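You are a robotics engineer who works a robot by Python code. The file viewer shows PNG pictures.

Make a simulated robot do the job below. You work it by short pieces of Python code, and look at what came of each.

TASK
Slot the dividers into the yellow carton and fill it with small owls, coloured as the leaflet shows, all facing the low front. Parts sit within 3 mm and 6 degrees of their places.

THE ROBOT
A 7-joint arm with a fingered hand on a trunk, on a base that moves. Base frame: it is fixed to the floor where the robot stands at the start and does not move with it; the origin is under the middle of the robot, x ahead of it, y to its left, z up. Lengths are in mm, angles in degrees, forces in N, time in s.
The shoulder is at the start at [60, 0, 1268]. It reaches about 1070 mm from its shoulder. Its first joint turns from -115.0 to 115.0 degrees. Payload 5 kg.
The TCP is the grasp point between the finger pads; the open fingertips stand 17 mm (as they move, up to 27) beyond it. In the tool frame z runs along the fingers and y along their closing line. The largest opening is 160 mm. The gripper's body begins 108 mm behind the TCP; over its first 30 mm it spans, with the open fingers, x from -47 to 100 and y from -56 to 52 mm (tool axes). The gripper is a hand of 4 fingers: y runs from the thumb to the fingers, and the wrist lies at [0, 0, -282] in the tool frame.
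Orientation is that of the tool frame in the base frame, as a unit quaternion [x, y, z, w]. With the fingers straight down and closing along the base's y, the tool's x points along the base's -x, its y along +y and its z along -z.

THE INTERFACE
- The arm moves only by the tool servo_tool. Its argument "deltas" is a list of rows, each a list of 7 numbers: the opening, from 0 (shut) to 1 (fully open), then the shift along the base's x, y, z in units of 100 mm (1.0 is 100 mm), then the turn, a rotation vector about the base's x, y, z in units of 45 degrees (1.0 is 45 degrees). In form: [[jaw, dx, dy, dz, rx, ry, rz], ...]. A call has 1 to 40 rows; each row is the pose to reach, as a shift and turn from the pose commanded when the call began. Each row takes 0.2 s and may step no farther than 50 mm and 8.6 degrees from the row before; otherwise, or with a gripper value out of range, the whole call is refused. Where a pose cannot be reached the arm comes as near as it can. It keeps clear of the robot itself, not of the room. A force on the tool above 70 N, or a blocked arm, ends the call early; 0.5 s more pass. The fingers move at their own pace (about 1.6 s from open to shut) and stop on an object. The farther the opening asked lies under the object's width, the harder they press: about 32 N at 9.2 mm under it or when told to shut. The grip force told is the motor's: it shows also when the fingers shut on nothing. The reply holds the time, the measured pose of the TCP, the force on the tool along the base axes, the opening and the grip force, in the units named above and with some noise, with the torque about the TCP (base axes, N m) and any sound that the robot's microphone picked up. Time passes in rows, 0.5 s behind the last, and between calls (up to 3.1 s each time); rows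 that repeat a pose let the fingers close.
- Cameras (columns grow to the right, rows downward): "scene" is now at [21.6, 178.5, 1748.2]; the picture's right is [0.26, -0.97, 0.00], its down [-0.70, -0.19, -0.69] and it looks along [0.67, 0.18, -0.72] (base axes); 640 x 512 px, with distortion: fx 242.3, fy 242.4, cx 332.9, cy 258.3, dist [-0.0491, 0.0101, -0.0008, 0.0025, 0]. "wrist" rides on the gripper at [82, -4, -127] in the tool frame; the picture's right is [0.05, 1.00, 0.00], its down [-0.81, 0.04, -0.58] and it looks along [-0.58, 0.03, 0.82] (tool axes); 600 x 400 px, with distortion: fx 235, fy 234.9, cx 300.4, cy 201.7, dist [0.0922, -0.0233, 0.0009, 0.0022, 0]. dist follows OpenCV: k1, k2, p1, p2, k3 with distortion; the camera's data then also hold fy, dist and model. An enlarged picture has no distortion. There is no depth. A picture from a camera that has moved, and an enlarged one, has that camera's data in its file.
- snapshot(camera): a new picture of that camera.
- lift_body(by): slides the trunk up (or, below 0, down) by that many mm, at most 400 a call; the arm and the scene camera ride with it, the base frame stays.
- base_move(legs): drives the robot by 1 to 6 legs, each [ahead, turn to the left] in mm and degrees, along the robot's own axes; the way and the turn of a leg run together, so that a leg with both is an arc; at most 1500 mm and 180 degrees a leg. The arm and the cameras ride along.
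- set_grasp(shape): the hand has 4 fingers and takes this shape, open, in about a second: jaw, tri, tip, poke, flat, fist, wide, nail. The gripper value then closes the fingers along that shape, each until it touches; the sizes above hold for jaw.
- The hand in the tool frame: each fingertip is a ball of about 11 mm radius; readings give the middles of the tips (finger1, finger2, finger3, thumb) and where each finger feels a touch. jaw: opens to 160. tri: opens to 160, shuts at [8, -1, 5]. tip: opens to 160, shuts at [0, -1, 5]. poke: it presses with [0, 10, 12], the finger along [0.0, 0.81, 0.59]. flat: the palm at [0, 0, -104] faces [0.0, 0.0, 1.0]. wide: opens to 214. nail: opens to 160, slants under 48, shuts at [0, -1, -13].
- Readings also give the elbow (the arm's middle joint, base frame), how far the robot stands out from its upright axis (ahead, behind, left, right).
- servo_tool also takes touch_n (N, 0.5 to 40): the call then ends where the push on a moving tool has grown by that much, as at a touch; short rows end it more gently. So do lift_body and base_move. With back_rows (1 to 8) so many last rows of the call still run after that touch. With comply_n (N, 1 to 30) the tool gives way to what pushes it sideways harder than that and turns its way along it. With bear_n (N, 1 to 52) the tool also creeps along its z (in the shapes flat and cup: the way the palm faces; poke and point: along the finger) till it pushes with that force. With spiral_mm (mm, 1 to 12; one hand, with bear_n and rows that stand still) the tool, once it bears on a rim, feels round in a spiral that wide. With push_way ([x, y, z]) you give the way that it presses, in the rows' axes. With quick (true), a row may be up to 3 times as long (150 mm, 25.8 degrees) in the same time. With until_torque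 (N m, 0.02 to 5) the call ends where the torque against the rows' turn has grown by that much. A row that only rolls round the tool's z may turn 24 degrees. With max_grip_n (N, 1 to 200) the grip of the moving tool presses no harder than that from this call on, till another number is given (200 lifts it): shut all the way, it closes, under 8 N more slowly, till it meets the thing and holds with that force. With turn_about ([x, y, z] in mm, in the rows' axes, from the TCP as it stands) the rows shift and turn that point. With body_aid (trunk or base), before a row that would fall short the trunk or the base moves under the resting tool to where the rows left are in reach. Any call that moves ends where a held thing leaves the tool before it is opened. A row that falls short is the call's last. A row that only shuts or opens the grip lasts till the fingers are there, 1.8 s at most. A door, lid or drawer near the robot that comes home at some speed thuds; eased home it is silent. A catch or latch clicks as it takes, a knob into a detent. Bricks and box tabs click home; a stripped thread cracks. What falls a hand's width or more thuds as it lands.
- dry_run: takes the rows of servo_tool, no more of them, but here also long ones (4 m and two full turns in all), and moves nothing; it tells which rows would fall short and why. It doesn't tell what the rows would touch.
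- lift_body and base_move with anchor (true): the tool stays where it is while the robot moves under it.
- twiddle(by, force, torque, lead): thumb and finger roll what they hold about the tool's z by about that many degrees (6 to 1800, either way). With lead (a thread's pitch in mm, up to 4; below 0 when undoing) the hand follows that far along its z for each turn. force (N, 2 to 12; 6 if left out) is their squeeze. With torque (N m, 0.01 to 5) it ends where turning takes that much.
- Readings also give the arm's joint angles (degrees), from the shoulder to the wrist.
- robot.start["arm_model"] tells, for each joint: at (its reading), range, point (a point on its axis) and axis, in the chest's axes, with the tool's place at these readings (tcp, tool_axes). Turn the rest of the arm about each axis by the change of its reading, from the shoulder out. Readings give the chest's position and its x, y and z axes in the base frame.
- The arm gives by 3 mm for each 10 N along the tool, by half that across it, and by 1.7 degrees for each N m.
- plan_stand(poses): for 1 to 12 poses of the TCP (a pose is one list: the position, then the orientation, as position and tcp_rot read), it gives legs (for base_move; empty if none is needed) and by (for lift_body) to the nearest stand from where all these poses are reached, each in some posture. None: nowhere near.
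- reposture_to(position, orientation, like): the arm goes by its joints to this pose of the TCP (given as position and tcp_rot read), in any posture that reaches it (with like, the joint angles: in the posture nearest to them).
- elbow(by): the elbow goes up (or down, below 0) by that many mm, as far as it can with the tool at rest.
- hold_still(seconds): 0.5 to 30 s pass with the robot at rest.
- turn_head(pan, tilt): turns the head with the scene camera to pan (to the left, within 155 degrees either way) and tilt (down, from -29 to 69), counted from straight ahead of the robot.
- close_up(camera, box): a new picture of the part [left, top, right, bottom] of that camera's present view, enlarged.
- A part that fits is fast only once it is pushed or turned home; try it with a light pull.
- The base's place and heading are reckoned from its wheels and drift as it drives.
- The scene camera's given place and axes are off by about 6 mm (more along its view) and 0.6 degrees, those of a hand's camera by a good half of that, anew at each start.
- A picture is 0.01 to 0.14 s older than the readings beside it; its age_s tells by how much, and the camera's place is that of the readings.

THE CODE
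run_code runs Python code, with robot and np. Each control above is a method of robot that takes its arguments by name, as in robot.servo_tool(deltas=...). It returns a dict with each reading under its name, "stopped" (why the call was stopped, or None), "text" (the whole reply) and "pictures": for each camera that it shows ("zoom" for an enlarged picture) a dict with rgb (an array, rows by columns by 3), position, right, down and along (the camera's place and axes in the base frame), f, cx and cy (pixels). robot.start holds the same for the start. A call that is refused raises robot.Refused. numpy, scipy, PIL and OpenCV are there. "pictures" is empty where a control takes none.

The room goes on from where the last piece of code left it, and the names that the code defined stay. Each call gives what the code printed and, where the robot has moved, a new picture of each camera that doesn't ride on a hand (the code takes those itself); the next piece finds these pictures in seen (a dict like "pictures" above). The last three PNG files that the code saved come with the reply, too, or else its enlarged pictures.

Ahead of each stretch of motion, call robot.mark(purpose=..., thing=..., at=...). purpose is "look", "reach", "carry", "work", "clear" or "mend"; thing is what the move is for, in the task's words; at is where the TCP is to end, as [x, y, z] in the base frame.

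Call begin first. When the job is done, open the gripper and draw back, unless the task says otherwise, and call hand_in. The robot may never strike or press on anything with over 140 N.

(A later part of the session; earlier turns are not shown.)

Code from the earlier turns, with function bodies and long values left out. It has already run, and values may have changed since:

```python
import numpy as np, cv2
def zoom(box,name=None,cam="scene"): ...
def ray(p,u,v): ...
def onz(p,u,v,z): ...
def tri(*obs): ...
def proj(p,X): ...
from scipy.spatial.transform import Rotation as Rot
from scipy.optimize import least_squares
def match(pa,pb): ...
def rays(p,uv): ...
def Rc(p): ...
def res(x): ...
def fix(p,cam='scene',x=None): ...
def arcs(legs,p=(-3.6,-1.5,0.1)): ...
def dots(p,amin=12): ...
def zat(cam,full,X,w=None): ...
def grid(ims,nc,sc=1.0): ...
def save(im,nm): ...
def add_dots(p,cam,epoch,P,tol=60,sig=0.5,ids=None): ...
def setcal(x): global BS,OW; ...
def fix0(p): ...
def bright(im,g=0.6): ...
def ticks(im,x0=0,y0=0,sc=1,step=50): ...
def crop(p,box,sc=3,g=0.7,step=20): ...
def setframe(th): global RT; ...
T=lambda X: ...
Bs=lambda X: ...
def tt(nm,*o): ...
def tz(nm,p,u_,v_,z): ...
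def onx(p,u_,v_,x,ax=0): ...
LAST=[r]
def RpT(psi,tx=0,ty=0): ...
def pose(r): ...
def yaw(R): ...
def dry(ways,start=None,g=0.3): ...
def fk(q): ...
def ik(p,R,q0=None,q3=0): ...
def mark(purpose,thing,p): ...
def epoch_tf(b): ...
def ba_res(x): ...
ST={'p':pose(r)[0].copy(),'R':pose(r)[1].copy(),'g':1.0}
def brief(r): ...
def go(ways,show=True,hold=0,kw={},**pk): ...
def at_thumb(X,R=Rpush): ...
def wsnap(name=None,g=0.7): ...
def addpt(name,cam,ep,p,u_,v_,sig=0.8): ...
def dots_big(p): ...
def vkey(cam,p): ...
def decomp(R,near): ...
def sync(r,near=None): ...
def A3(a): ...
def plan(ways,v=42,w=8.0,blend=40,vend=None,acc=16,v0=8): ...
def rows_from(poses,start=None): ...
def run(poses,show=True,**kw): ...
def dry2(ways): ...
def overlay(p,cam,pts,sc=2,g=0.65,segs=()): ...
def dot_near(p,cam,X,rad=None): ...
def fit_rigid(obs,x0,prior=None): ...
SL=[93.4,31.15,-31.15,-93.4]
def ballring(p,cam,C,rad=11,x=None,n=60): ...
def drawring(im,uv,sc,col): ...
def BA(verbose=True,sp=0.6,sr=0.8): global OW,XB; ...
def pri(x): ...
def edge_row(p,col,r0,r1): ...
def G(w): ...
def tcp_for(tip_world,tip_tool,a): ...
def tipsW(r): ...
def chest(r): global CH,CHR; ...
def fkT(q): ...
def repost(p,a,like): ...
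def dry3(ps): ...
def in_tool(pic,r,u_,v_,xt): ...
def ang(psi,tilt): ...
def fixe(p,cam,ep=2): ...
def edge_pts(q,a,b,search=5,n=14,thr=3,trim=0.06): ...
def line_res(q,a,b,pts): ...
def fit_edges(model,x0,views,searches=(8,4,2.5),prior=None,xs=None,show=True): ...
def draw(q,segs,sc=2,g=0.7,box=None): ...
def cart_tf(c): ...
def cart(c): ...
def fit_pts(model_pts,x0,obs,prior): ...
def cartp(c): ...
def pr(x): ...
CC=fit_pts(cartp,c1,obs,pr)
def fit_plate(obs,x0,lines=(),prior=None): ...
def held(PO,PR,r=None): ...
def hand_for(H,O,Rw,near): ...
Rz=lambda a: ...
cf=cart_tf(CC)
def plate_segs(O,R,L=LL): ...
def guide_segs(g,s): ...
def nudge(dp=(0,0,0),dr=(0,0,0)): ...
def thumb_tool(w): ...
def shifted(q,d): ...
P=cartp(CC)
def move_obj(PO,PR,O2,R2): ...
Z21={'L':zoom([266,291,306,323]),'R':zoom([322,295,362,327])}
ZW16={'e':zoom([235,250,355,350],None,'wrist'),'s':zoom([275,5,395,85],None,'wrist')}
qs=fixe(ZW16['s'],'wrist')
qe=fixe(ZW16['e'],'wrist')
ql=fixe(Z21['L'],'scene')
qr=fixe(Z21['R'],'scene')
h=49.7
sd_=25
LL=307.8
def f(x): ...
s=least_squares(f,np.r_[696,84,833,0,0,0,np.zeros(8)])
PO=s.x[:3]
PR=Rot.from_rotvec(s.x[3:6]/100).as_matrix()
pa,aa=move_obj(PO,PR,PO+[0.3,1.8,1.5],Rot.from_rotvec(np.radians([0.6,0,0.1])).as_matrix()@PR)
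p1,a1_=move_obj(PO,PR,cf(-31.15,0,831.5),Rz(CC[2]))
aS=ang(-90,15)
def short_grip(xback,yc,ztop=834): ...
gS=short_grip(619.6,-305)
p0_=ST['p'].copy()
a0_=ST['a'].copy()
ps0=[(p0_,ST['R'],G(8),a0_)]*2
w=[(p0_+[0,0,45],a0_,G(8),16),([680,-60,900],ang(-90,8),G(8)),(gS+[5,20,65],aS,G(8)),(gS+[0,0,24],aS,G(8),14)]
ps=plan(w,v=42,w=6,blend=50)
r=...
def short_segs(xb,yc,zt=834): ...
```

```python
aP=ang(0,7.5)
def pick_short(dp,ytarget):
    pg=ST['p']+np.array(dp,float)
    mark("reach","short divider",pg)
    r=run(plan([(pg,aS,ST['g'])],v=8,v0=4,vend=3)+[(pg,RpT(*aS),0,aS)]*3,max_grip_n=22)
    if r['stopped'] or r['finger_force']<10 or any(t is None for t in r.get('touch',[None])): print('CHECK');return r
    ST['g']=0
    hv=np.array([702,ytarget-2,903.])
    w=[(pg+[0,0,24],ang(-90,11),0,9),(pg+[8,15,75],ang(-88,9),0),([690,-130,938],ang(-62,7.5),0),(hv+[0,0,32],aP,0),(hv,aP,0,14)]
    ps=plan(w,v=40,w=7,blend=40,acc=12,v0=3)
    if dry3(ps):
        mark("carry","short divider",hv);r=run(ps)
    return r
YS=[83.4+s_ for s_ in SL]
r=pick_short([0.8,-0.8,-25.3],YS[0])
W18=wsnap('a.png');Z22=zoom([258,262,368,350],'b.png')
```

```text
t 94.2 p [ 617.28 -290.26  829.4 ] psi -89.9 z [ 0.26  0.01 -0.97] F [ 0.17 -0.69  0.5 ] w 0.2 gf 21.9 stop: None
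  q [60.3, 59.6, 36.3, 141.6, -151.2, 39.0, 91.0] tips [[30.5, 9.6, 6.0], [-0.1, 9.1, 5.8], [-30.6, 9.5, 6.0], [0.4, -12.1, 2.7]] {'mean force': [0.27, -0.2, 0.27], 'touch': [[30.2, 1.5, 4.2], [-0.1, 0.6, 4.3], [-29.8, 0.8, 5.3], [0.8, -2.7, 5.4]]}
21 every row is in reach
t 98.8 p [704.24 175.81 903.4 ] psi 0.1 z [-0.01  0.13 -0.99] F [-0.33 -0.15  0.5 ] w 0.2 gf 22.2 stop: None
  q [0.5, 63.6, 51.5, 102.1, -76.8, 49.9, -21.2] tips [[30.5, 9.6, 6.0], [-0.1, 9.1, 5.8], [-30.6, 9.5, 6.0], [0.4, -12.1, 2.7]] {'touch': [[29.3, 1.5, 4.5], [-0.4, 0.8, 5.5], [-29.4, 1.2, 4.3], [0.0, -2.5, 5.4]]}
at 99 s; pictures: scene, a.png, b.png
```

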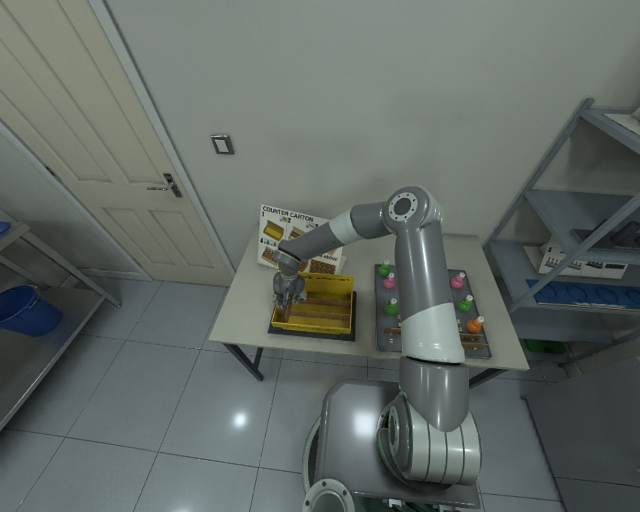

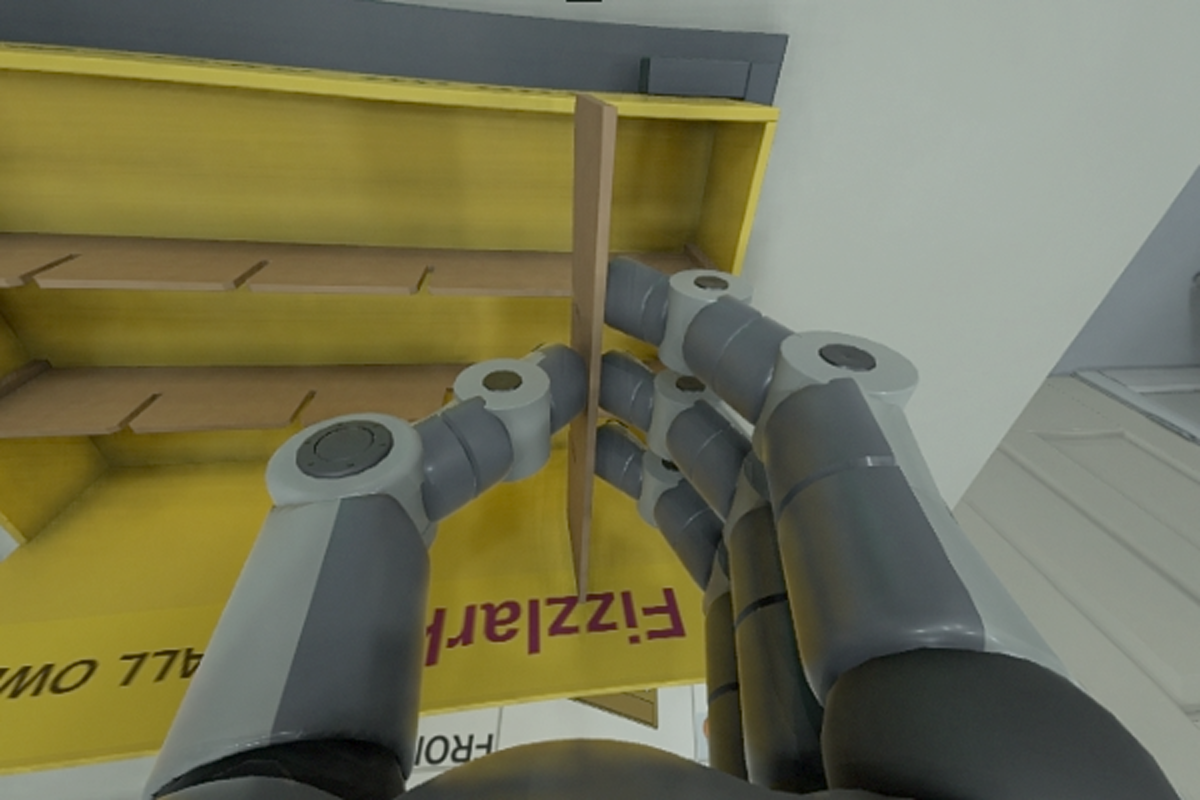

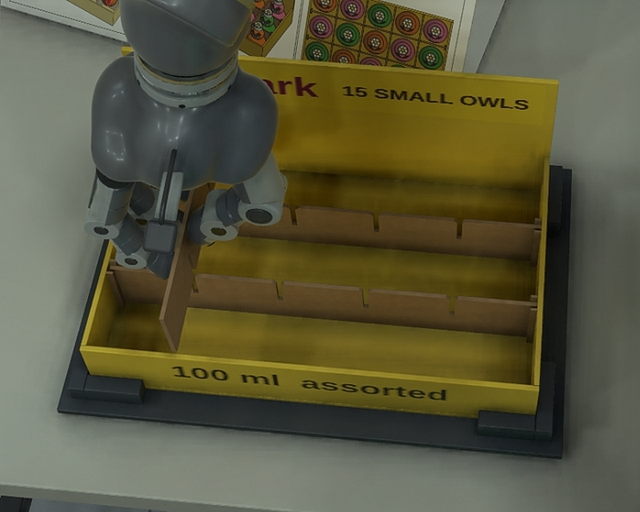

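```python
ZW18={'f':zoom([250,35,370,115],None,'wrist'),'b':zoom([245,225,365,305],None,'wrist'),'s':zoom([105,120,270,230],None,'wrist'),'c':zoom([290,30,410,110],None,'wrist')}
Z23=zoom([272,292,318,329])
save(np.vstack([np.hstack([crop(ZW18[k],(0,0,600,396),1.25,0.6,50) for k in ks]) for ks in(('f','b'),('s','c'))]),'a.png')
save(crop(Z23,(0,0,630,505),1.7,0.7,50),'b.png')
```

```text
at 99 s; pictures: a.png, b.png
```

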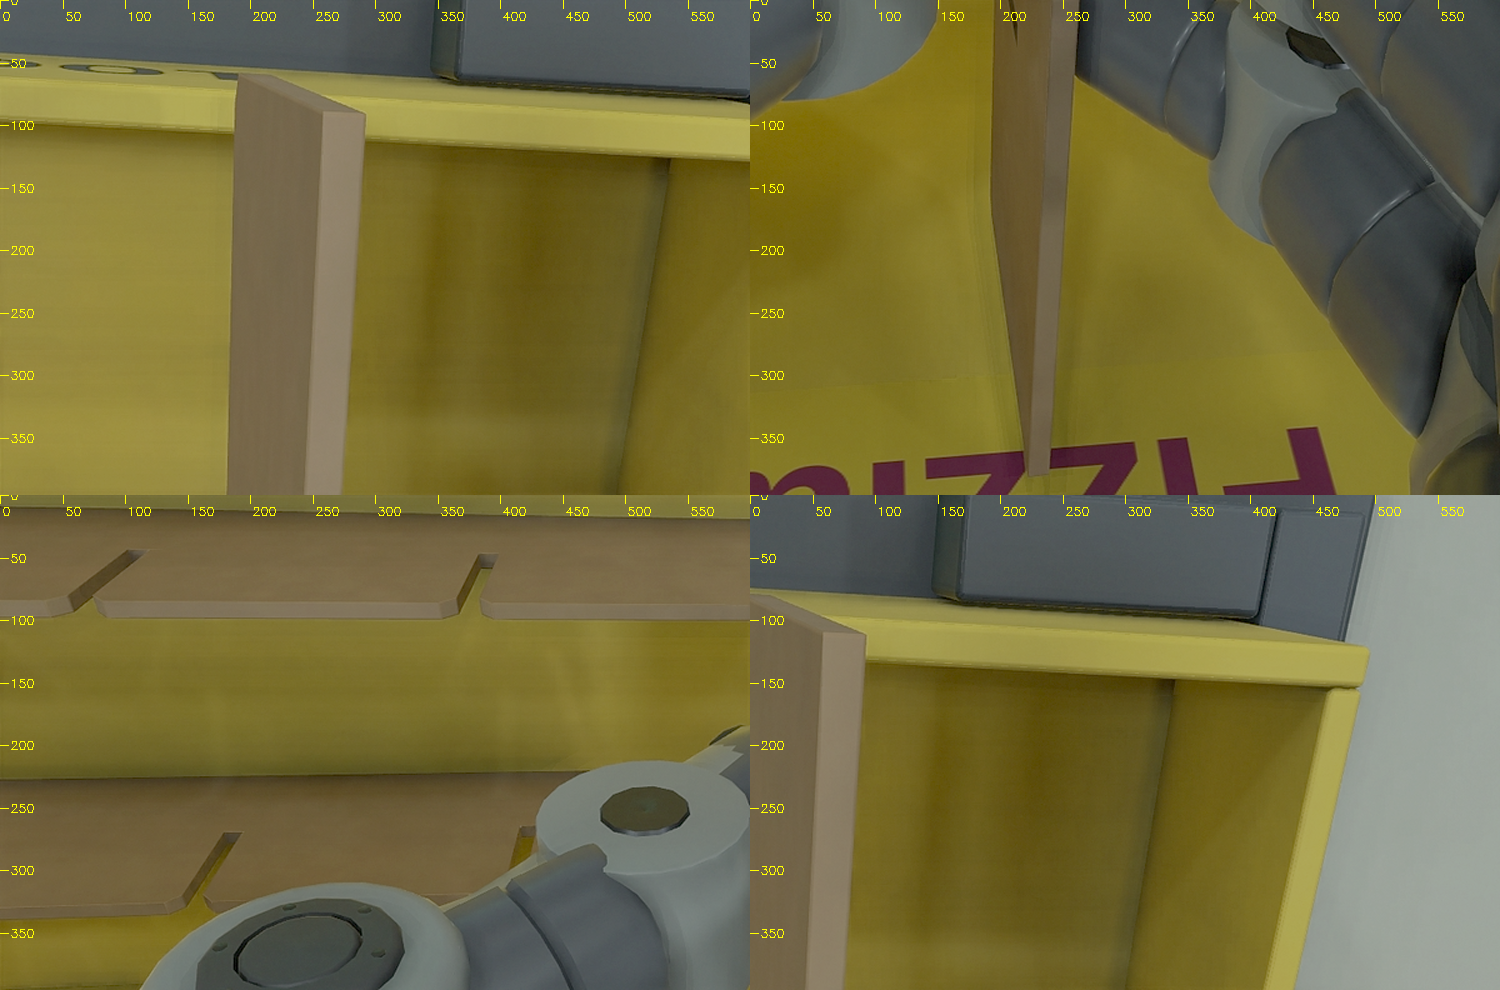

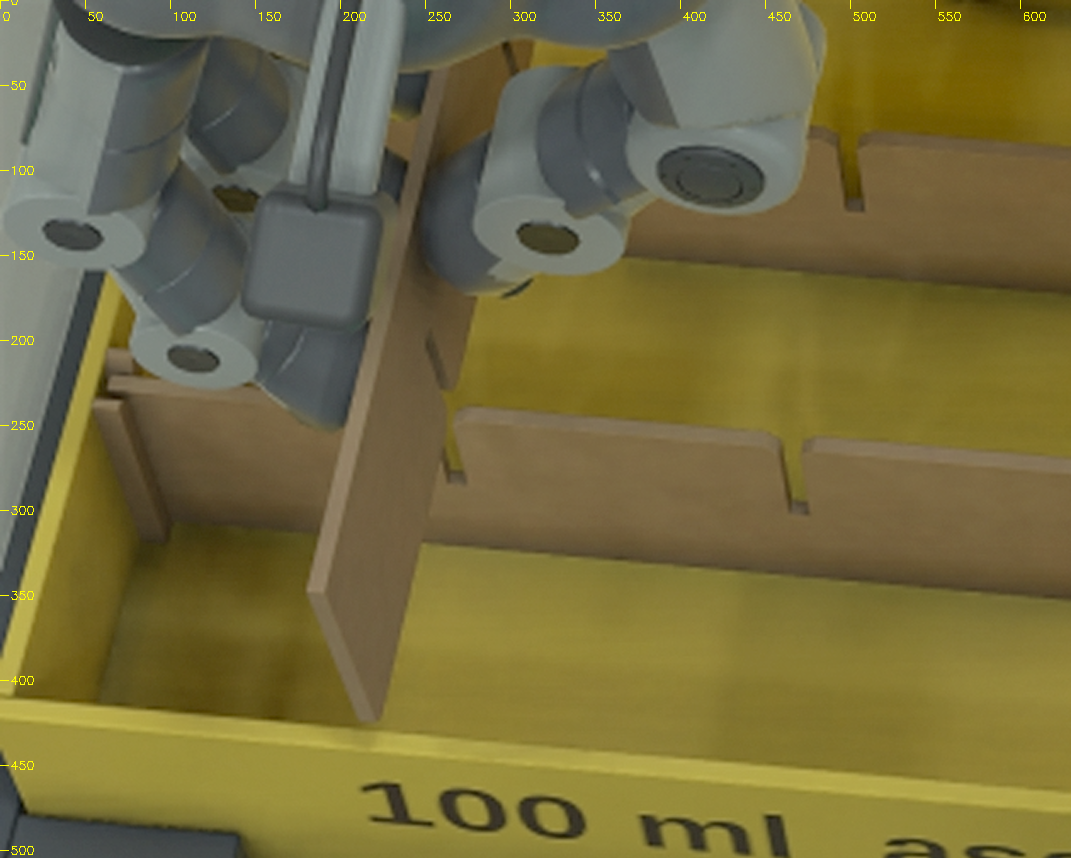

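```python
SH=182.5
qf=fixe(ZW18['f'],'wrist');qb=fixe(ZW18['b'],'wrist');qs=fixe(ZW18['s'],'wrist');qc=fixe(ZW18['c'],'wrist');qz=fixe(Z23,'scene')
def f(x):
    O=x[:3];R=Rot.from_rotvec(x[3:6]/100).as_matrix();d=x[6:12];d2=np.r_[x[12:14],0,0,0,0];yF,yB=x[14:16]
    f_,b_,s_,c_=[shifted(q,d) for q in(qf,qb,qs,qc)];z_=shifted(qz,d2)
    A=lambda *X:O+R@np.array(X,float);B=lambda X,Y,Z:cf(31.15+X,yB+Y,CC[8]+Z);F_=lambda X,Y,Z:cf(-31.15+X,yF+Y,CC[8]+Z)
    ob=[(f_,A(-SH/2,-1.5,h),(258,90),.7),(f_,A(-SH/2,1.5,h),(292,90.5),.7),(f_,A(-SH/2,-1.5,2.5),(192,59),.5),(b_,A(SH/2,-1.5,h),(222,380),.7),(b_,A(SH/2,1.5,h),(238.5,379),.7),
      (s_,F_(-1.5,SL[1]-1.8,sd_),(383,46),.6),(s_,F_(-1.5,SL[1]+1.8,sd_),(398,46),.6),(s_,F_(1.5,SL[1]-4.4,h),(352,98),.4),(s_,F_(1.5,SL[1]+4.4,h),(393,98),.4),(s_,F_(-1.5,SL[2]-1.8,sd_),(102,43),.6),(s_,F_(-1.5,SL[2]+1.8,sd_),(116,43),.6),
      (s_,B(-1.5,SL[2]-1.8,sd_),(178,269),.6),(s_,B(-1.5,SL[2]+1.8,sd_),(193,269),.6),(s_,B(-1.5,SL[1]-1.8,sd_),(415,265),.6),(c_,P['FLo'],(495,122),.4),
      (z_,A(-SH/2,1.5,h),(181,346),.5),(z_,A(-SH/2,-1.5,h),(191,348),.5),(z_,A(-SH/2+2.5,-1.5,0),(224,423),.4),(z_,F_(-1.5,SL[0],sd_),(268,284),.5),(z_,F_(-1.5,SL[1],sd_),(470,303),.5),(z_,B(-1.5,SL[1],sd_),(502,124),.5),(z_,P['FLb0'],(98,319),.5),(z_,P['FLt0'],(70,236),.5)]
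    o=np.concatenate([(proj(q,Bs(X))[0]-uv)*w for q,X,uv,w in ob])
    return np.r_[o,line_res(f_,A(-90,-1.5,0),A(90,-1.5,0),[(188,85),(181.5,395)])*.6,line_res(b_,A(-90,-1.5,0),A(90,-1.5,0),[(194.5,0),(192.5,150)])*.6,
      line_res(c_,cf(-CC[3]/2,0,CC[6]),cf(-CC[3]/2,100,CC[6]),[(100,134),(450,153)])*.4,d/[3,3,3,1,1,1],x[12:14]/1,x[14:16]/1.5]
s=least_squares(f,np.r_[720,177,853,0,0,0,np.zeros(10)]);print(s.fun.round(1));print(s.x)
PO=s.x[:3];PR=Rot.from_rotvec(s.x[3:6]/100).as_matrix();print(np.degrees(s.x[3:6]/100));yF,yB=s.x[14:16]
print('target',cf(0,SL[0]+(yF+yB)/2,0));print((tipsW(LAST[0])-PO)@PR)
```

```text
[-0.1 -0.6  0.   0.4 -0.4  0.1 -0.3  0.3  0.1 -0.4 -0.4  0.1 -0.   0.2  0.2 -0.1  0.6 -0.1 -0.9 -0.   0.8  0.1  0.1  0.5 -0.4  0.3  0.4 -0.2  0.1  1.3 -0.5
  0.4 -0.2 -0.2  0.2 -1.5  0.4  0.5 -0.4 -0.3 -0.1  0.2  0.4 -0.6 -0.1  0.9  0.1  0.1  0.5 -0.2  1.   1.  -0.5 -0.2 -0.6 -0.2  0.3 -0.5  0.4 -0.5 -0.2 -0.3]
[718.95 173.66 856.04  -3.79   0.12   0.22  -1.43  -0.67  -1.69  -0.24   0.34  -0.48   0.36  -0.5   -0.3   -0.46]
[-2.17  0.07  0.12]
target [725.34 177.32   0.  ]
[[-45.31  10.83  43.33]
 [-14.71  10.32  43.19]
 [ 15.79  10.77  42.81]
 [-15.2  -11.1   42.72]]
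at 99 s; pictures: none, as the robot has not moved
```

```python
def insert_short(PO,PR,k,dy):
    p1,a1_=move_obj(PO,PR,cf(0,SL[k]+dy,847),Rz(CC[2]))
    mark("work","short divider",p1+[0,0,-56])
    ps=plan([(p1,a1_,0),(p1+[0,0,-58],a1_,0)],v=5,w=1.2,v0=3,vend=3,blend=2)
    r=run(ps,touch_n=4);print('descended to',pose(r)[0][2]-p1[2]+847)
    return r
r=insert_short(PO,PR,0,(yF+yB)/2)
W19=wsnap('a.png');Z24=zoom([258,262,368,350],'b.png')
```

```text
t 100.5 p [708.92 176.59 884.  ] psi 0.0 z [-0.    0.17 -0.99] F [-0.08  0.63  1.  ] w 0.3 gf 22.3 stop: stopped in row 6: the force on the tool changed by as much as was asked; the commanded pose now lies on the row's line, as far along as the tool got
  q [1.3, 65.8, 50.9, 101.8, -78.6, 46.9, -19.9] tips [[30.5, 9.6, 6.0], [-0.1, 9.1, 5.8], [-30.6, 9.5, 6.0], [0.4, -12.1, 2.7]] {'touch': [[30.0, 1.2, 4.8], [-0.2, 1.2, 5.3], [-30.4, 1.3, 5.2], [0.0, -2.5, 5.5]]}
descended to 837.0066059644528
at 101 s; pictures: scene, a.png, b.png
```

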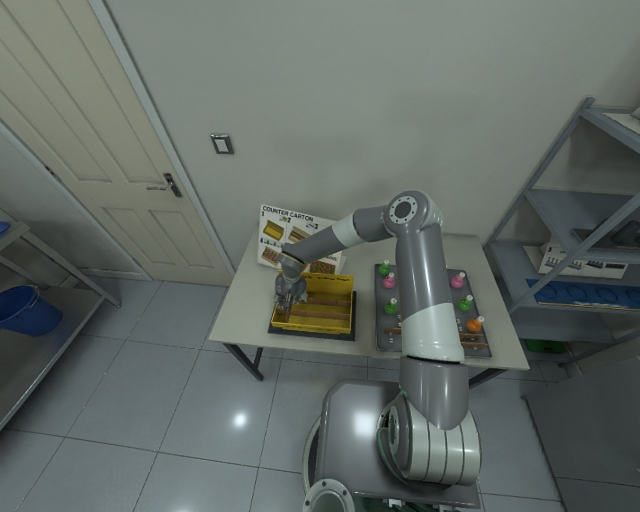

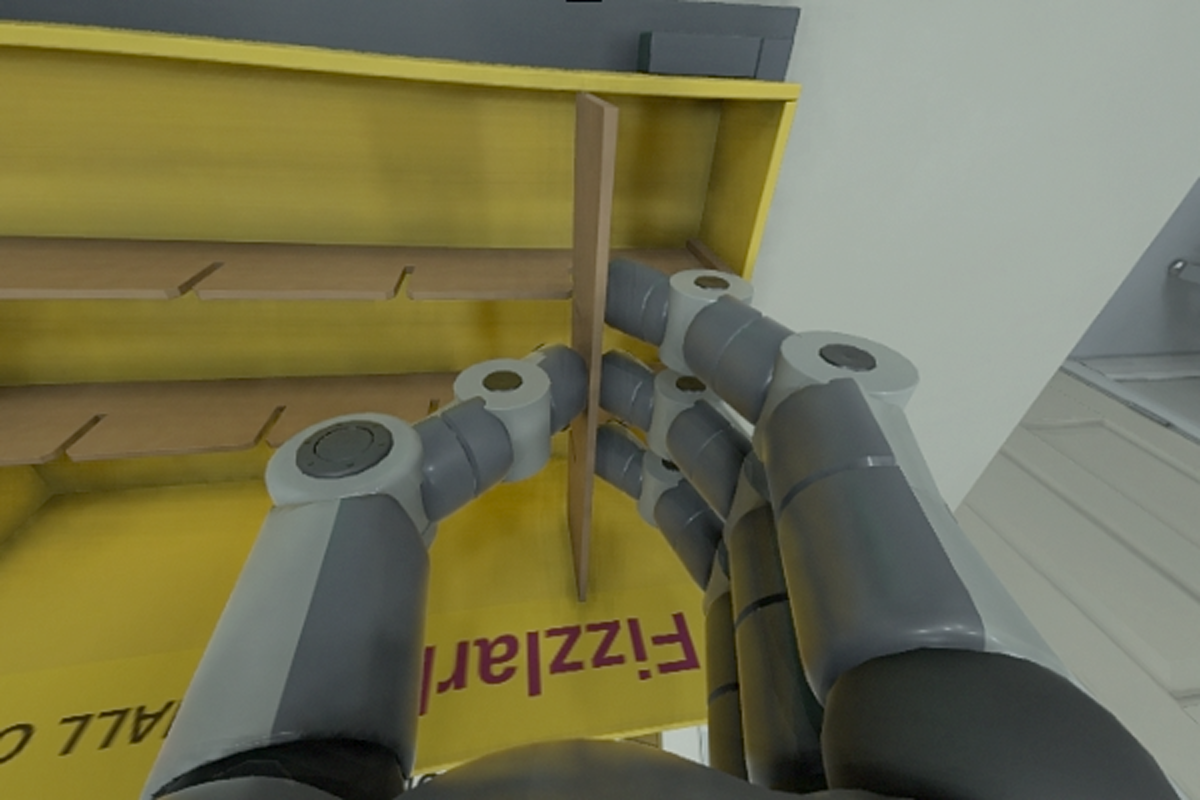

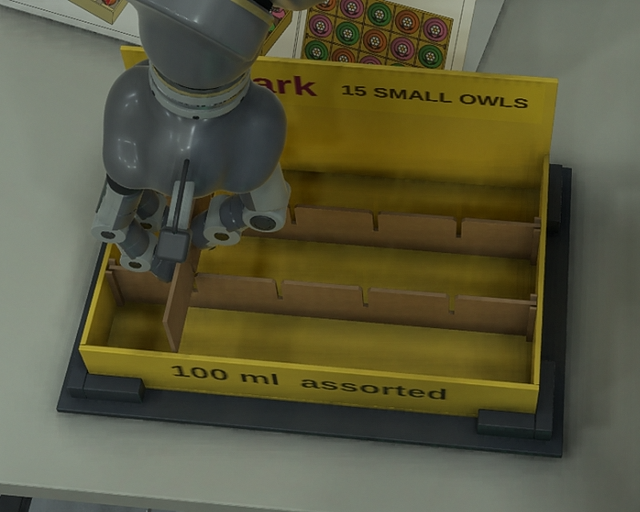

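```python
def short_fit(O0,R0,k,yF=-0.3,yB=-0.46,show='a.png'):
    Wf=wsnap();full=fixe(Wf,'wrist')
    def zw(X,w=120): return fixe(zat('wrist',Wf,Bs(X),w),'wrist')
    A0=lambda *X:O0+R0@np.array(X,float)
    ko=[j for j in range(4) if j!=k];ko.sort(key=lambda j:abs(j-k)-0.1*(j>k));kn=ko[0]
    zs=[zw(A0(-72,0,h)),zw(A0(72,0,h-12)),zw(cf(-31,SL[kn],825)),zw(cf(31,SL[ko[1]],825)),zw(cf(-31,SL[ko[1]],825)),zw(cf(-92,SL[k]-35,843))]
    def segs(x):
        O=x[:3];R=Rot.from_rotvec(x[3:6]/100).as_matrix();A=lambda *X:O+R@np.array(X,float)
        B=lambda X,Y,Z:cf(31.15+X,x[13]+Y,CC[8]+Z);F_=lambda X,Y,Z:cf(-31.15+X,x[12]+Y,CC[8]+Z)
        S_={0:[(A(-90,1.5,h),A(-58,1.5,h)),(A(-88,-1.5,0),A(-45,-1.5,0)),(A(-SH/2,1.5,5),A(-SH/2,1.5,h)),(A(-SH/2,-1.5,h),A(-SH/2,1.5,h))],
            1:[(A(45,1.5,h),A(90,1.5,h)),(A(45,-1.5,0),A(86,-1.5,0)),(A(SH/2,-1.5,5),A(SH/2,-1.5,h)),(A(SH/2,-1.5,h),A(SH/2,1.5,h))],
            5:[(cf(-CC[3]/2,SL[k]-60,CC[6]),cf(-CC[3]/2,SL[k]-15,CC[6]))]}
        for i,(L_,j) in {2:(F_,kn),3:(B,ko[1]),4:(F_,ko[1])}.items():
            sg=1 if SL[j]<SL[k] else -1
            S_[i]=[(L_(-1.5,SL[j]+sg*1.8,sd_+2),L_(-1.5,SL[j]+sg*1.8,h-3)),(L_(1.5,SL[j]+6,h),L_(1.5,SL[j]+22,h)),(L_(1.5,SL[j]-6,h),L_(1.5,SL[j]-22,h))]
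            if i!=3: S_[i].append((L_(-1.5,SL[j]+20,0),L_(-1.5,SL[j]-20,0)))
        return S_
    x0=np.r_[O0,Rot.from_matrix(R0).as_rotvec()*100,np.zeros(6),yF,yB];x=x0.copy()
    for se in (11,6,3):
        S_=segs(x);E=[(i,j,edge_pts(shifted(zs[i],x[6:12]),*sg,search=se,n=8,thr=2,trim=0.15)) for i in S_ for j,sg in enumerate(S_[i])]
        def f(x):
            S_=segs(x);Q=[shifted(q,x[6:12]) for q in zs]
            return np.concatenate([line_res(Q[i],*S_[i][j],pts)*0.4 for i,j,pts in E]+[x[6:12]/[3,3,3,1,1,1],(x[12:]-[yF,yB])/0.5,(x[:6]-x0[:6])/[3,3,1.5,3,2,2]])
        s=least_squares(f,x,loss='cauchy',f_scale=0.8);x=s.x
    S_=segs(x);Q=[shifted(q,x[6:12]) for q in zs]
    print([(i,j,len(pts),round(float(np.median(line_res(Q[i],*S_[i][j],pts))),1)) for i,j,pts in E if len(pts)])
    print('short',x[:3],np.degrees(x[3:6]/100),'cam',x[6:12],'yF,yB',x[12:],'target',cf(0,SL[k]+x[12:].mean(),0))
    if show: save(grid([draw(Q[i],S_[i],0.85,0.6) for i in range(6)],3),show)
    return x[:3],Rot.from_rotvec(x[3:6]/100).as_matrix(),x[12],x[13]
def hand_cam(pic=None):
    "hand pose from the wrist camera's own reading"
    q=pic or wsnap();return T(q['position']),RT.T@Rc(q)
c0,Rc0=hand_cam(W18);HS=(Rc0.T@(PO-c0),Rc0.T@PR)
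def short_now():
    c,R=hand_cam();return c+R@HS[0],R@HS[1]
print(short_now()[0],ST['p'])
PO,PR,yF,yB=short_fit(*short_now(),0)
```

```text
[726.07 177.02 840.61] [708.92 176.59 884.  ]
[(0, 0, 8, -0.0), (0, 1, 8, 0.0), (1, 0, 8, 0.3), (1, 1, 8, 0.0), (1, 2, 8, -0.2), (1, 3, 8, 0.2), (5, 0, 8, -0.2), (2, 0, 8, 0.4), (2, 1, 8, 0.2), (2, 2, 8, 0.3), (2, 3, 8, 0.1), (3, 0, 8, -0.1), (3, 1, 2, -0.2), (3, 2, 8, -0.3), (4, 0, 8, -0.2), (4, 1, 8, 0.7), (4, 2, 8, 0.5), (4, 3, 8, 0.1)]
short [722.19 175.92 839.94] [-0.04  0.56  0.06] cam [ 0.22 -0.85  1.71 -1.52 -1.53  1.35] yF,yB [-0.35 -0.3 ] target [725.34 177.38   0.  ]
at 101 s; pictures: a.png
```

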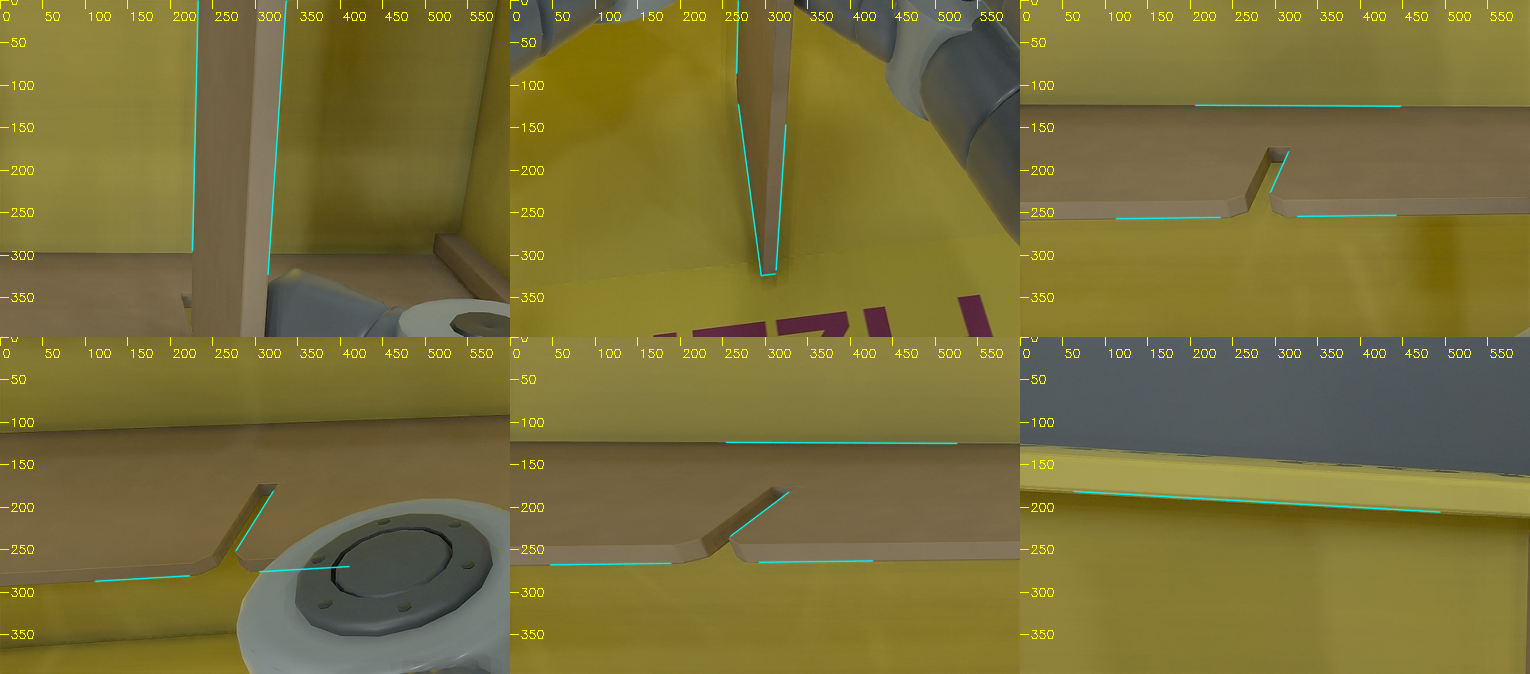

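```python
def short_fit(O0,R0,k,yF=-0.3,yB=-0.4,show='a.png'):
    Wf=wsnap()
    def zw(X,w=120): return fixe(zat('wrist',Wf,Bs(X),w),'wrist')
    A0=lambda *X:O0+R0@np.array(X,float)
    ko=[j for j in range(4) if j!=k];ko.sort(key=lambda j:abs(j-k)-0.1*(j>k));kn=ko[0];kf=max(ko,key=lambda j:abs(j-k)-3*(abs(j-k)>2))
    zs=[zw(A0(-80,0,h-10)),zw(A0(78,0,h-12)),zw(cf(-31,SL[kn],825)),zw(cf(31,SL[kf],825)),zw(cf(-31,SL[kf],825)),zw(cf(-92,SL[k]-35,843))]
    def segs(x):
        O=x[:3];R=Rot.from_rotvec(x[3:6]/100).as_matrix();A=lambda *X:O+R@np.array(X,float)
        B=lambda X,Y,Z:cf(31.15+X,x[13]+Y,CC[8]+Z);F_=lambda X,Y,Z:cf(-31.15+X,x[12]+Y,CC[8]+Z)
        S_={0:[(A(-90,1.5,h),A(-62,1.5,h)),(A(-86,-1.5,0),A(-55,-1.5,0)),(A(-SH/2,1.5,5),A(-SH/2,1.5,h)),(A(-SH/2,-1.5,h),A(-SH/2,1.5,h))],
            1:[(A(45,1.5,h),A(90,1.5,h)),(A(45,-1.5,0),A(86,-1.5,0)),(A(SH/2,-1.5,5),A(SH/2,-1.5,h)),(A(SH/2,-1.5,h),A(SH/2,1.5,h))],
            5:[(cf(-CC[3]/2,SL[k]-55,CC[6]),cf(-CC[3]/2,SL[k]-15,CC[6]))]}
        for i,(L_,j) in {2:(F_,kn),3:(B,kf),4:(F_,kf)}.items():
            sg=1 if SL[j]<SL[k] else -1
            S_[i]=[(L_(-1.5,SL[j]+sg*1.8,sd_+2),L_(-1.5,SL[j]+sg*1.8,h-3)),(L_(1.5,SL[j]+6,h),L_(1.5,SL[j]+22,h)),(L_(1.5,SL[j]-6,h),L_(1.5,SL[j]-22,h))]
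            if i!=3: S_[i].append((L_(-1.5,SL[j]+20,0),L_(-1.5,SL[j]-20,0)))
        return S_
    x0=np.r_[O0,Rot.from_matrix(R0).as_rotvec()*100,np.zeros(6),yF,yB];x=x0.copy()
    c0=T(zs[0]['position']);Rc0=RT.T@Rc(zs[0])
    for se in (13,6,3):
        S_=segs(x);E=[(i,j,edge_pts(shifted(zs[i],x[6:12]),*sg,search=se,n=8,thr=2,trim=0.2)) for i in S_ for j,sg in enumerate(S_[i])]
        def f(x):
            S_=segs(x);Q=[shifted(q,x[6:12]) for q in zs]
            return np.concatenate([line_res(Q[i],*S_[i][j],pts)*0.4 for i,j,pts in E]+[x[6:12]/[3,3,3,1.5,1.5,1.5],(x[12:]-[yF,yB])/0.5,(x[:3]-x0[:3]-Rc0@x[9:12])/2,(x[3:6]-x0[3:6])/3])
        s=least_squares(f,x,loss='cauchy',f_scale=1.0);x=s.x
    S_=segs(x);Q=[shifted(q,x[6:12]) for q in zs]
    print([(i,j,len(pts),round(float(np.median(line_res(Q[i],*S_[i][j],pts))),1)) for i,j,pts in E if len(pts)])
    print('short',x[:3],np.degrees(x[3:6]/100),'cam',x[6:12],'yF,yB',x[12:],'target',cf(0,SL[k]+x[12:].mean(),0))
    if show: save(grid([draw(Q[i],S_[i],0.85,0.6) for i in range(6)],3),show)
    return x[:3],Rot.from_rotvec(x[3:6]/100).as_matrix(),x[12],x[13]
PO,PR,yF,yB=short_fit(*short_now(),0)
```

```text
[(0, 0, 8, -0.5), (0, 1, 8, 0.2), (0, 2, 8, 0.5), (0, 3, 5, -0.8), (1, 0, 8, 0.4), (1, 1, 8, -0.2), (1, 2, 8, -0.4), (1, 3, 8, 0.2), (5, 0, 8, -0.1), (2, 0, 8, 0.4), (2, 1, 8, 0.6), (2, 2, 8, 0.5), (2, 3, 8, 0.0), (3, 0, 8, -0.1), (3, 1, 3, 0.4), (3, 2, 8, -0.2), (4, 0, 8, -0.3), (4, 1, 8, 0.5), (4, 2, 8, 0.5), (4, 3, 8, 0.1)]
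short [725.13 176.22 837.16] [-0.27 -0.22 -0.06] cam [ 0.08 -1.16  1.39 -1.48 -1.62  1.45] yF,yB [-0.35 -0.28] target [725.34 177.38   0.  ]
at 101 s; pictures: a.png
```

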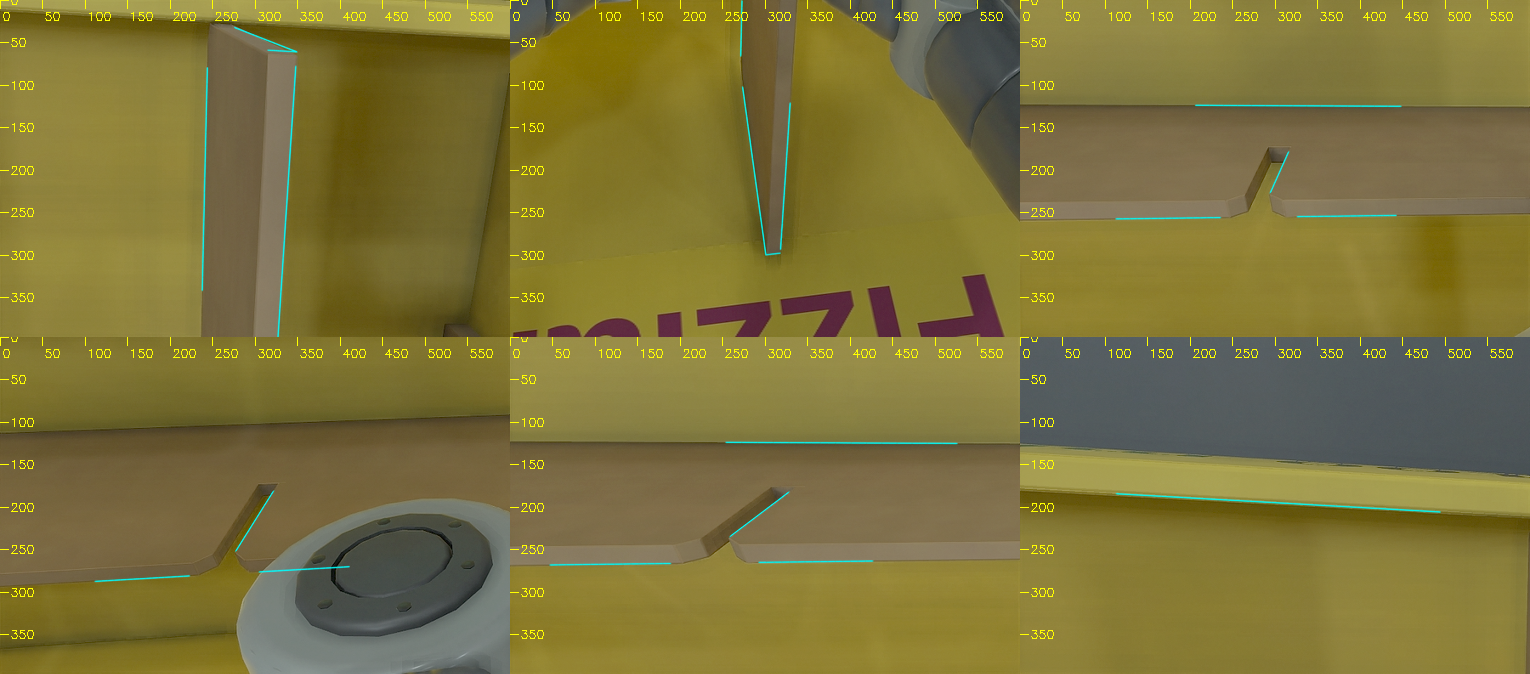

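```python
p1,a1_=move_obj(PO,PR,cf(0,SL[0]-0.3,PO[2]+0.3),Rz(CC[2]))
mark("work","short divider",p1+[0,0,-46])
r=run(plan([(p1,a1_,0),(p1+[0,0,-48],a1_,0)],v=5,w=1.2,v0=1.5,vend=3,blend=0.5,acc=3),touch_n=6);print('bottom at',pose(r)[0][2]-p1[2]+PO[2])
W19=wsnap('a.png');Z24=zoom([258,262,368,350],'b.png')
```

```text
t 103.2 p [708.7  177.78 836.8 ] psi -0.0 z [-0.01  0.17 -0.98] F [-0.82 -0.2   0.2 ] w 0.3 gf 22.3 stop: None
  q [-0.7, 70.3, 47.4, 99.2, -80.3, 43.1, -18.2] tips [[30.5, 9.6, 6.0], [-0.1, 9.1, 5.8], [-30.6, 9.5, 6.0], [0.4, -12.1, 2.7]] {'touch': [[31.0, 1.9, 5.2], [-0.1, 0.7, 4.8], [-30.6, 0.9, 5.5], [0.2, -1.7, 4.9]]}
bottom at 789.5924575071717
at 103 s; pictures: scene, a.png, b.png
```

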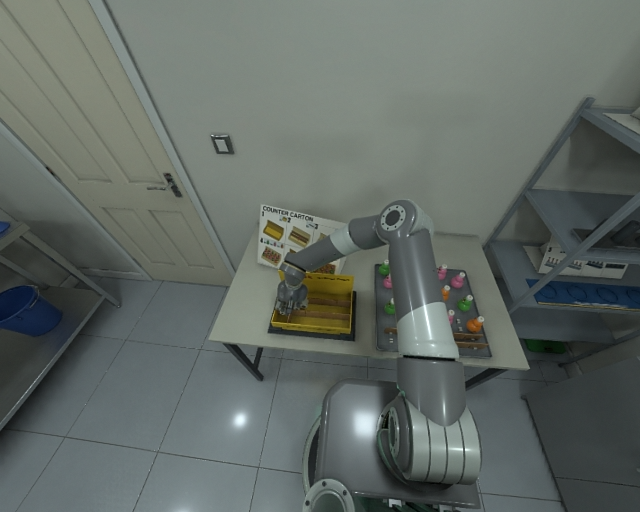

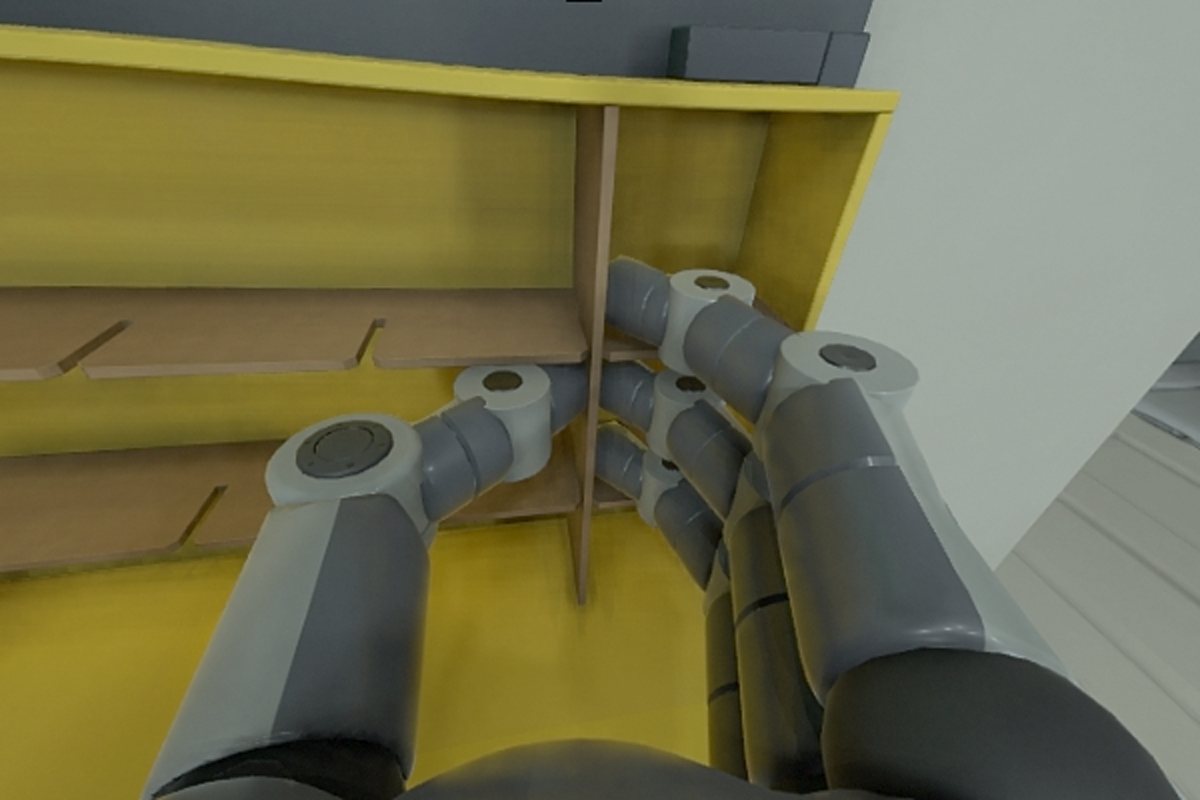

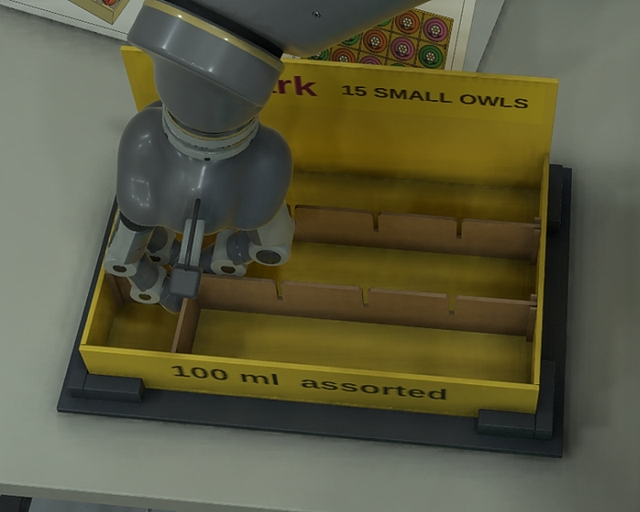

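```python
zc_=zoom([255,150,345,210],None,'wrist');save(crop(zc_,(0,0,600,400),1.4,0.6,50),'c.png')
def release_to_short(gS,via):
    p0_=ST['p'].copy();a0_=ST['a'].copy()
    ps0=[(p0_,ST['R'],G(8),a0_)]*2;ST['g']=G(8)
    w=[(p0_+[0,0,45],a0_,G(8),16)]+via+[(gS+[5,20,70],aS,G(8)),(gS+[0,0,24],aS,G(8),14)]
    ps=plan(w,v=42,w=7.5,blend=50)
    if dry3(ps0+ps):
        mark("clear","short divider",p0_+[0,0,45]);run(ps0,show=False)
        mark("reach","short divider",w[-1][0]);r=run(ps);print(tipsW(r))
    else: ST['g']=0
release_to_short(short_grip(619.3,-516.3,833.5),[([680,-200,915],ang(-55,10),G(8))])
save(draw(fixe(wsnap(),'wrist'),short_segs(619.3,-516.3,833.5)+short_segs(657.2,-504.4)),'a.png');ZC=zoom([260,262,366,347],'b.png')
```

```text
26 every row is in reach
t 110.0 p [ 615.36 -501.34  854.  ] psi -89.9 z [ 0.26  0.01 -0.97] F [0.29 0.87 0.5 ] w 8.3 gf 0.1 stop: None
  q [67.8, 48.6, 20.2, 124.8, -88.6, 3.0, 31.7] tips [[29.5, 13.7, 6.4], [0.2, 13.2, 5.2], [-30.6, 14.0, 6.1], [0.0, -17.2, 4.1]] {}
[[ 630.15 -471.77  851.58]
 [ 629.45 -501.08  852.37]
 [ 630.55 -531.87  851.46]
 [ 599.79 -501.32  845.61]]
at 110 s; pictures: scene, c.png, a.png, b.png
```

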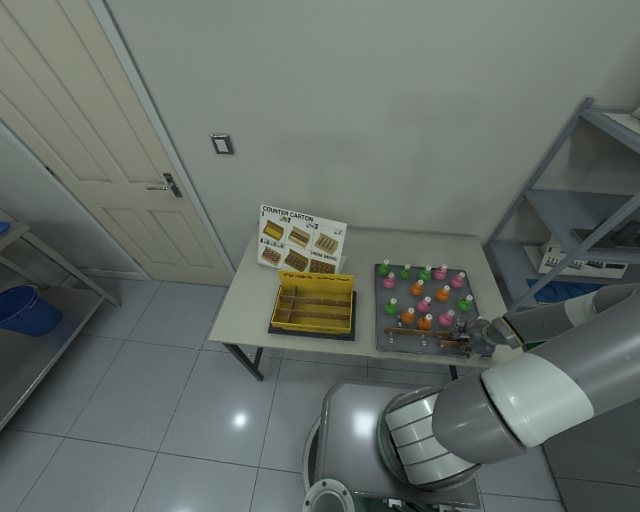

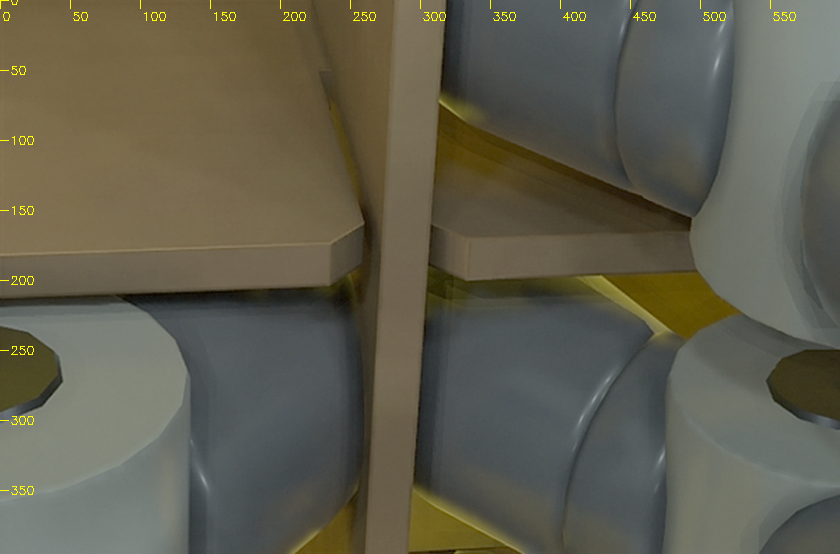

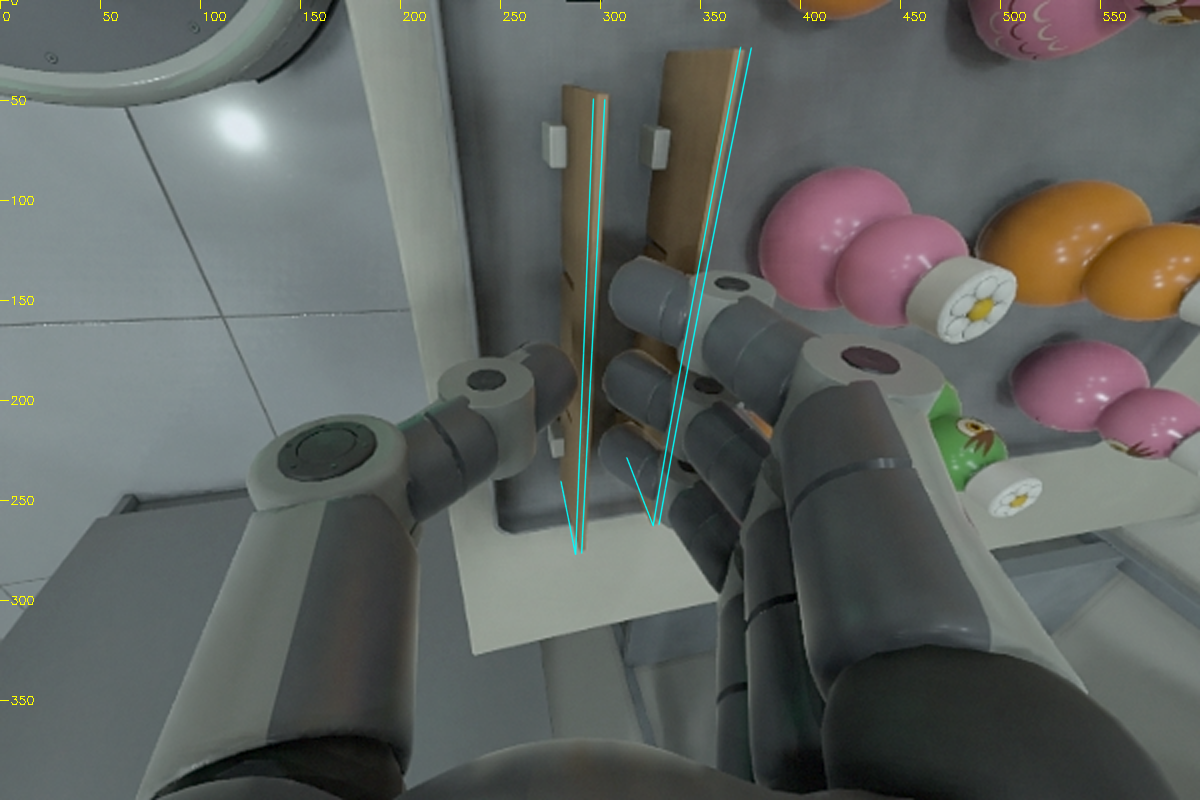

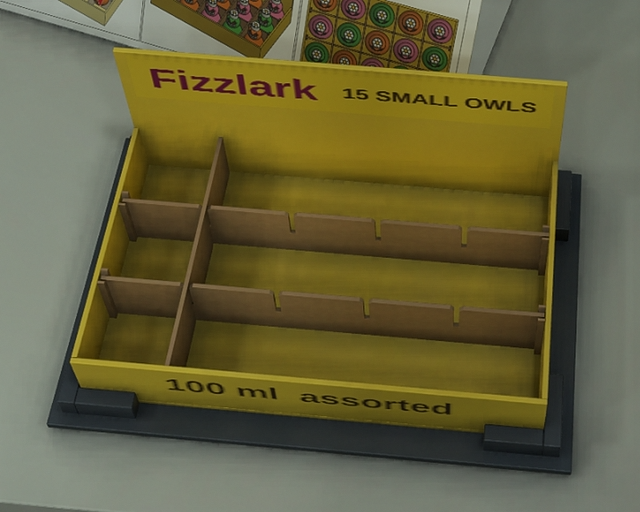

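```python
aP=ang(0.1,9.7)
def pick_short(dp,k):
    pg=ST['p']+np.array(dp,float)
    mark("reach","short divider",pg)
    r=run(plan([(pg,aS,ST['g'])],v=8,v0=4,vend=3)+[(pg,RpT(*aS),0,aS)]*3,max_grip_n=22)
    if r['stopped'] or r['finger_force']<10 or any(t is None for t in r.get('touch',[None])): print('CHECK');return r
    ST['g']=0
    hv=cf(-21,SL[k],901)
    w=[(pg+[0,0,24],ang(-90,11),0,9),(pg+[8,15,80],ang(-88,10),0),([690,min(-130,0.5*(pg[1]+hv[1])),940],ang(-58,9.7),0),(hv+[-3,0,32],aP,0),(hv,aP,0,14)]
    ps=plan(w,v=40,w=7.5,blend=40,acc=12,v0=3)
    if dry3(ps):
        mark("carry","short divider",hv);r=run(ps)
    return r
r=pick_short([1.8,1.3,-23.3],1)
PO,PR,yF,yB=short_fit(*short_now(),1)
```

```text
t 112.5 p [ 616.97 -501.38  832.1 ] psi -89.8 z [ 0.26  0.   -0.97] F [-0.68  0.41 -0.1 ] w 0.0 gf 21.7 stop: None
  q [52.3, 49.7, 3.9, 123.1, -73.4, -10.1, 28.9] tips [[29.6, 9.0, 5.9], [-0.2, 9.5, 5.8], [-29.2, 9.2, 5.2], [-0.1, -11.2, 3.3]] {'mean force': [-0.26, -0.6, -0.22], 'touch': [[30.3, 0.8, 4.1], [0.7, 1.5, 3.1], [-29.9, 1.0, 4.1], [0.3, -3.1, 4.9]]}
24 every row is in reach
t 117.8 p [703.64 114.34 901.7 ] psi -0.2 z [-0.    0.18 -0.98] F [-1.17  0.   -0.1 ] w 0.0 gf 22.2 stop: None
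  q [10.2, 61.7, 52.2, 110.2, -78.7, 44.2, -20.8] tips [[29.6, 9.0, 5.9], [-0.2, 9.5, 5.8], [-29.2, 9.2, 5.2], [-0.1, -11.2, 3.3]] {'touch': [[30.5, 1.3, 4.6], [-0.4, 1.9, 4.1], [-30.4, 0.4, 4.3], [-0.2, -2.2, 5.0]]}
[(0, 0, 8, -0.2), (0, 1, 8, 0.1), (0, 2, 8, 0.2), (1, 0, 8, 1.4), (1, 1, 8, 0.4), (1, 2, 8, -2.5), (1, 3, 8, 0.2), (5, 0, 8, 0.3), (2, 0, 8, -0.1), (2, 1, 8, 0.1), (2, 2, 8, -0.1), (2, 3, 8, 0.6), (3, 0, 8, 0.1), (3, 1, 2, 0.9), (3, 2, 8, -0.4), (4, 0, 8, 0.1), (4, 1, 8, 0.5), (4, 2, 8, 0.3), (4, 3, 8, 0.1)]
short [719.39 115.4  856.14] [ 0.6  -0.38 -0.22] cam [-1.2   1.04  0.18  0.06  0.11  0.72] yF,yB [-0.2  -0.52] target [725.54 115.09   0.  ]
at 118 s; pictures: scene, a.png
```

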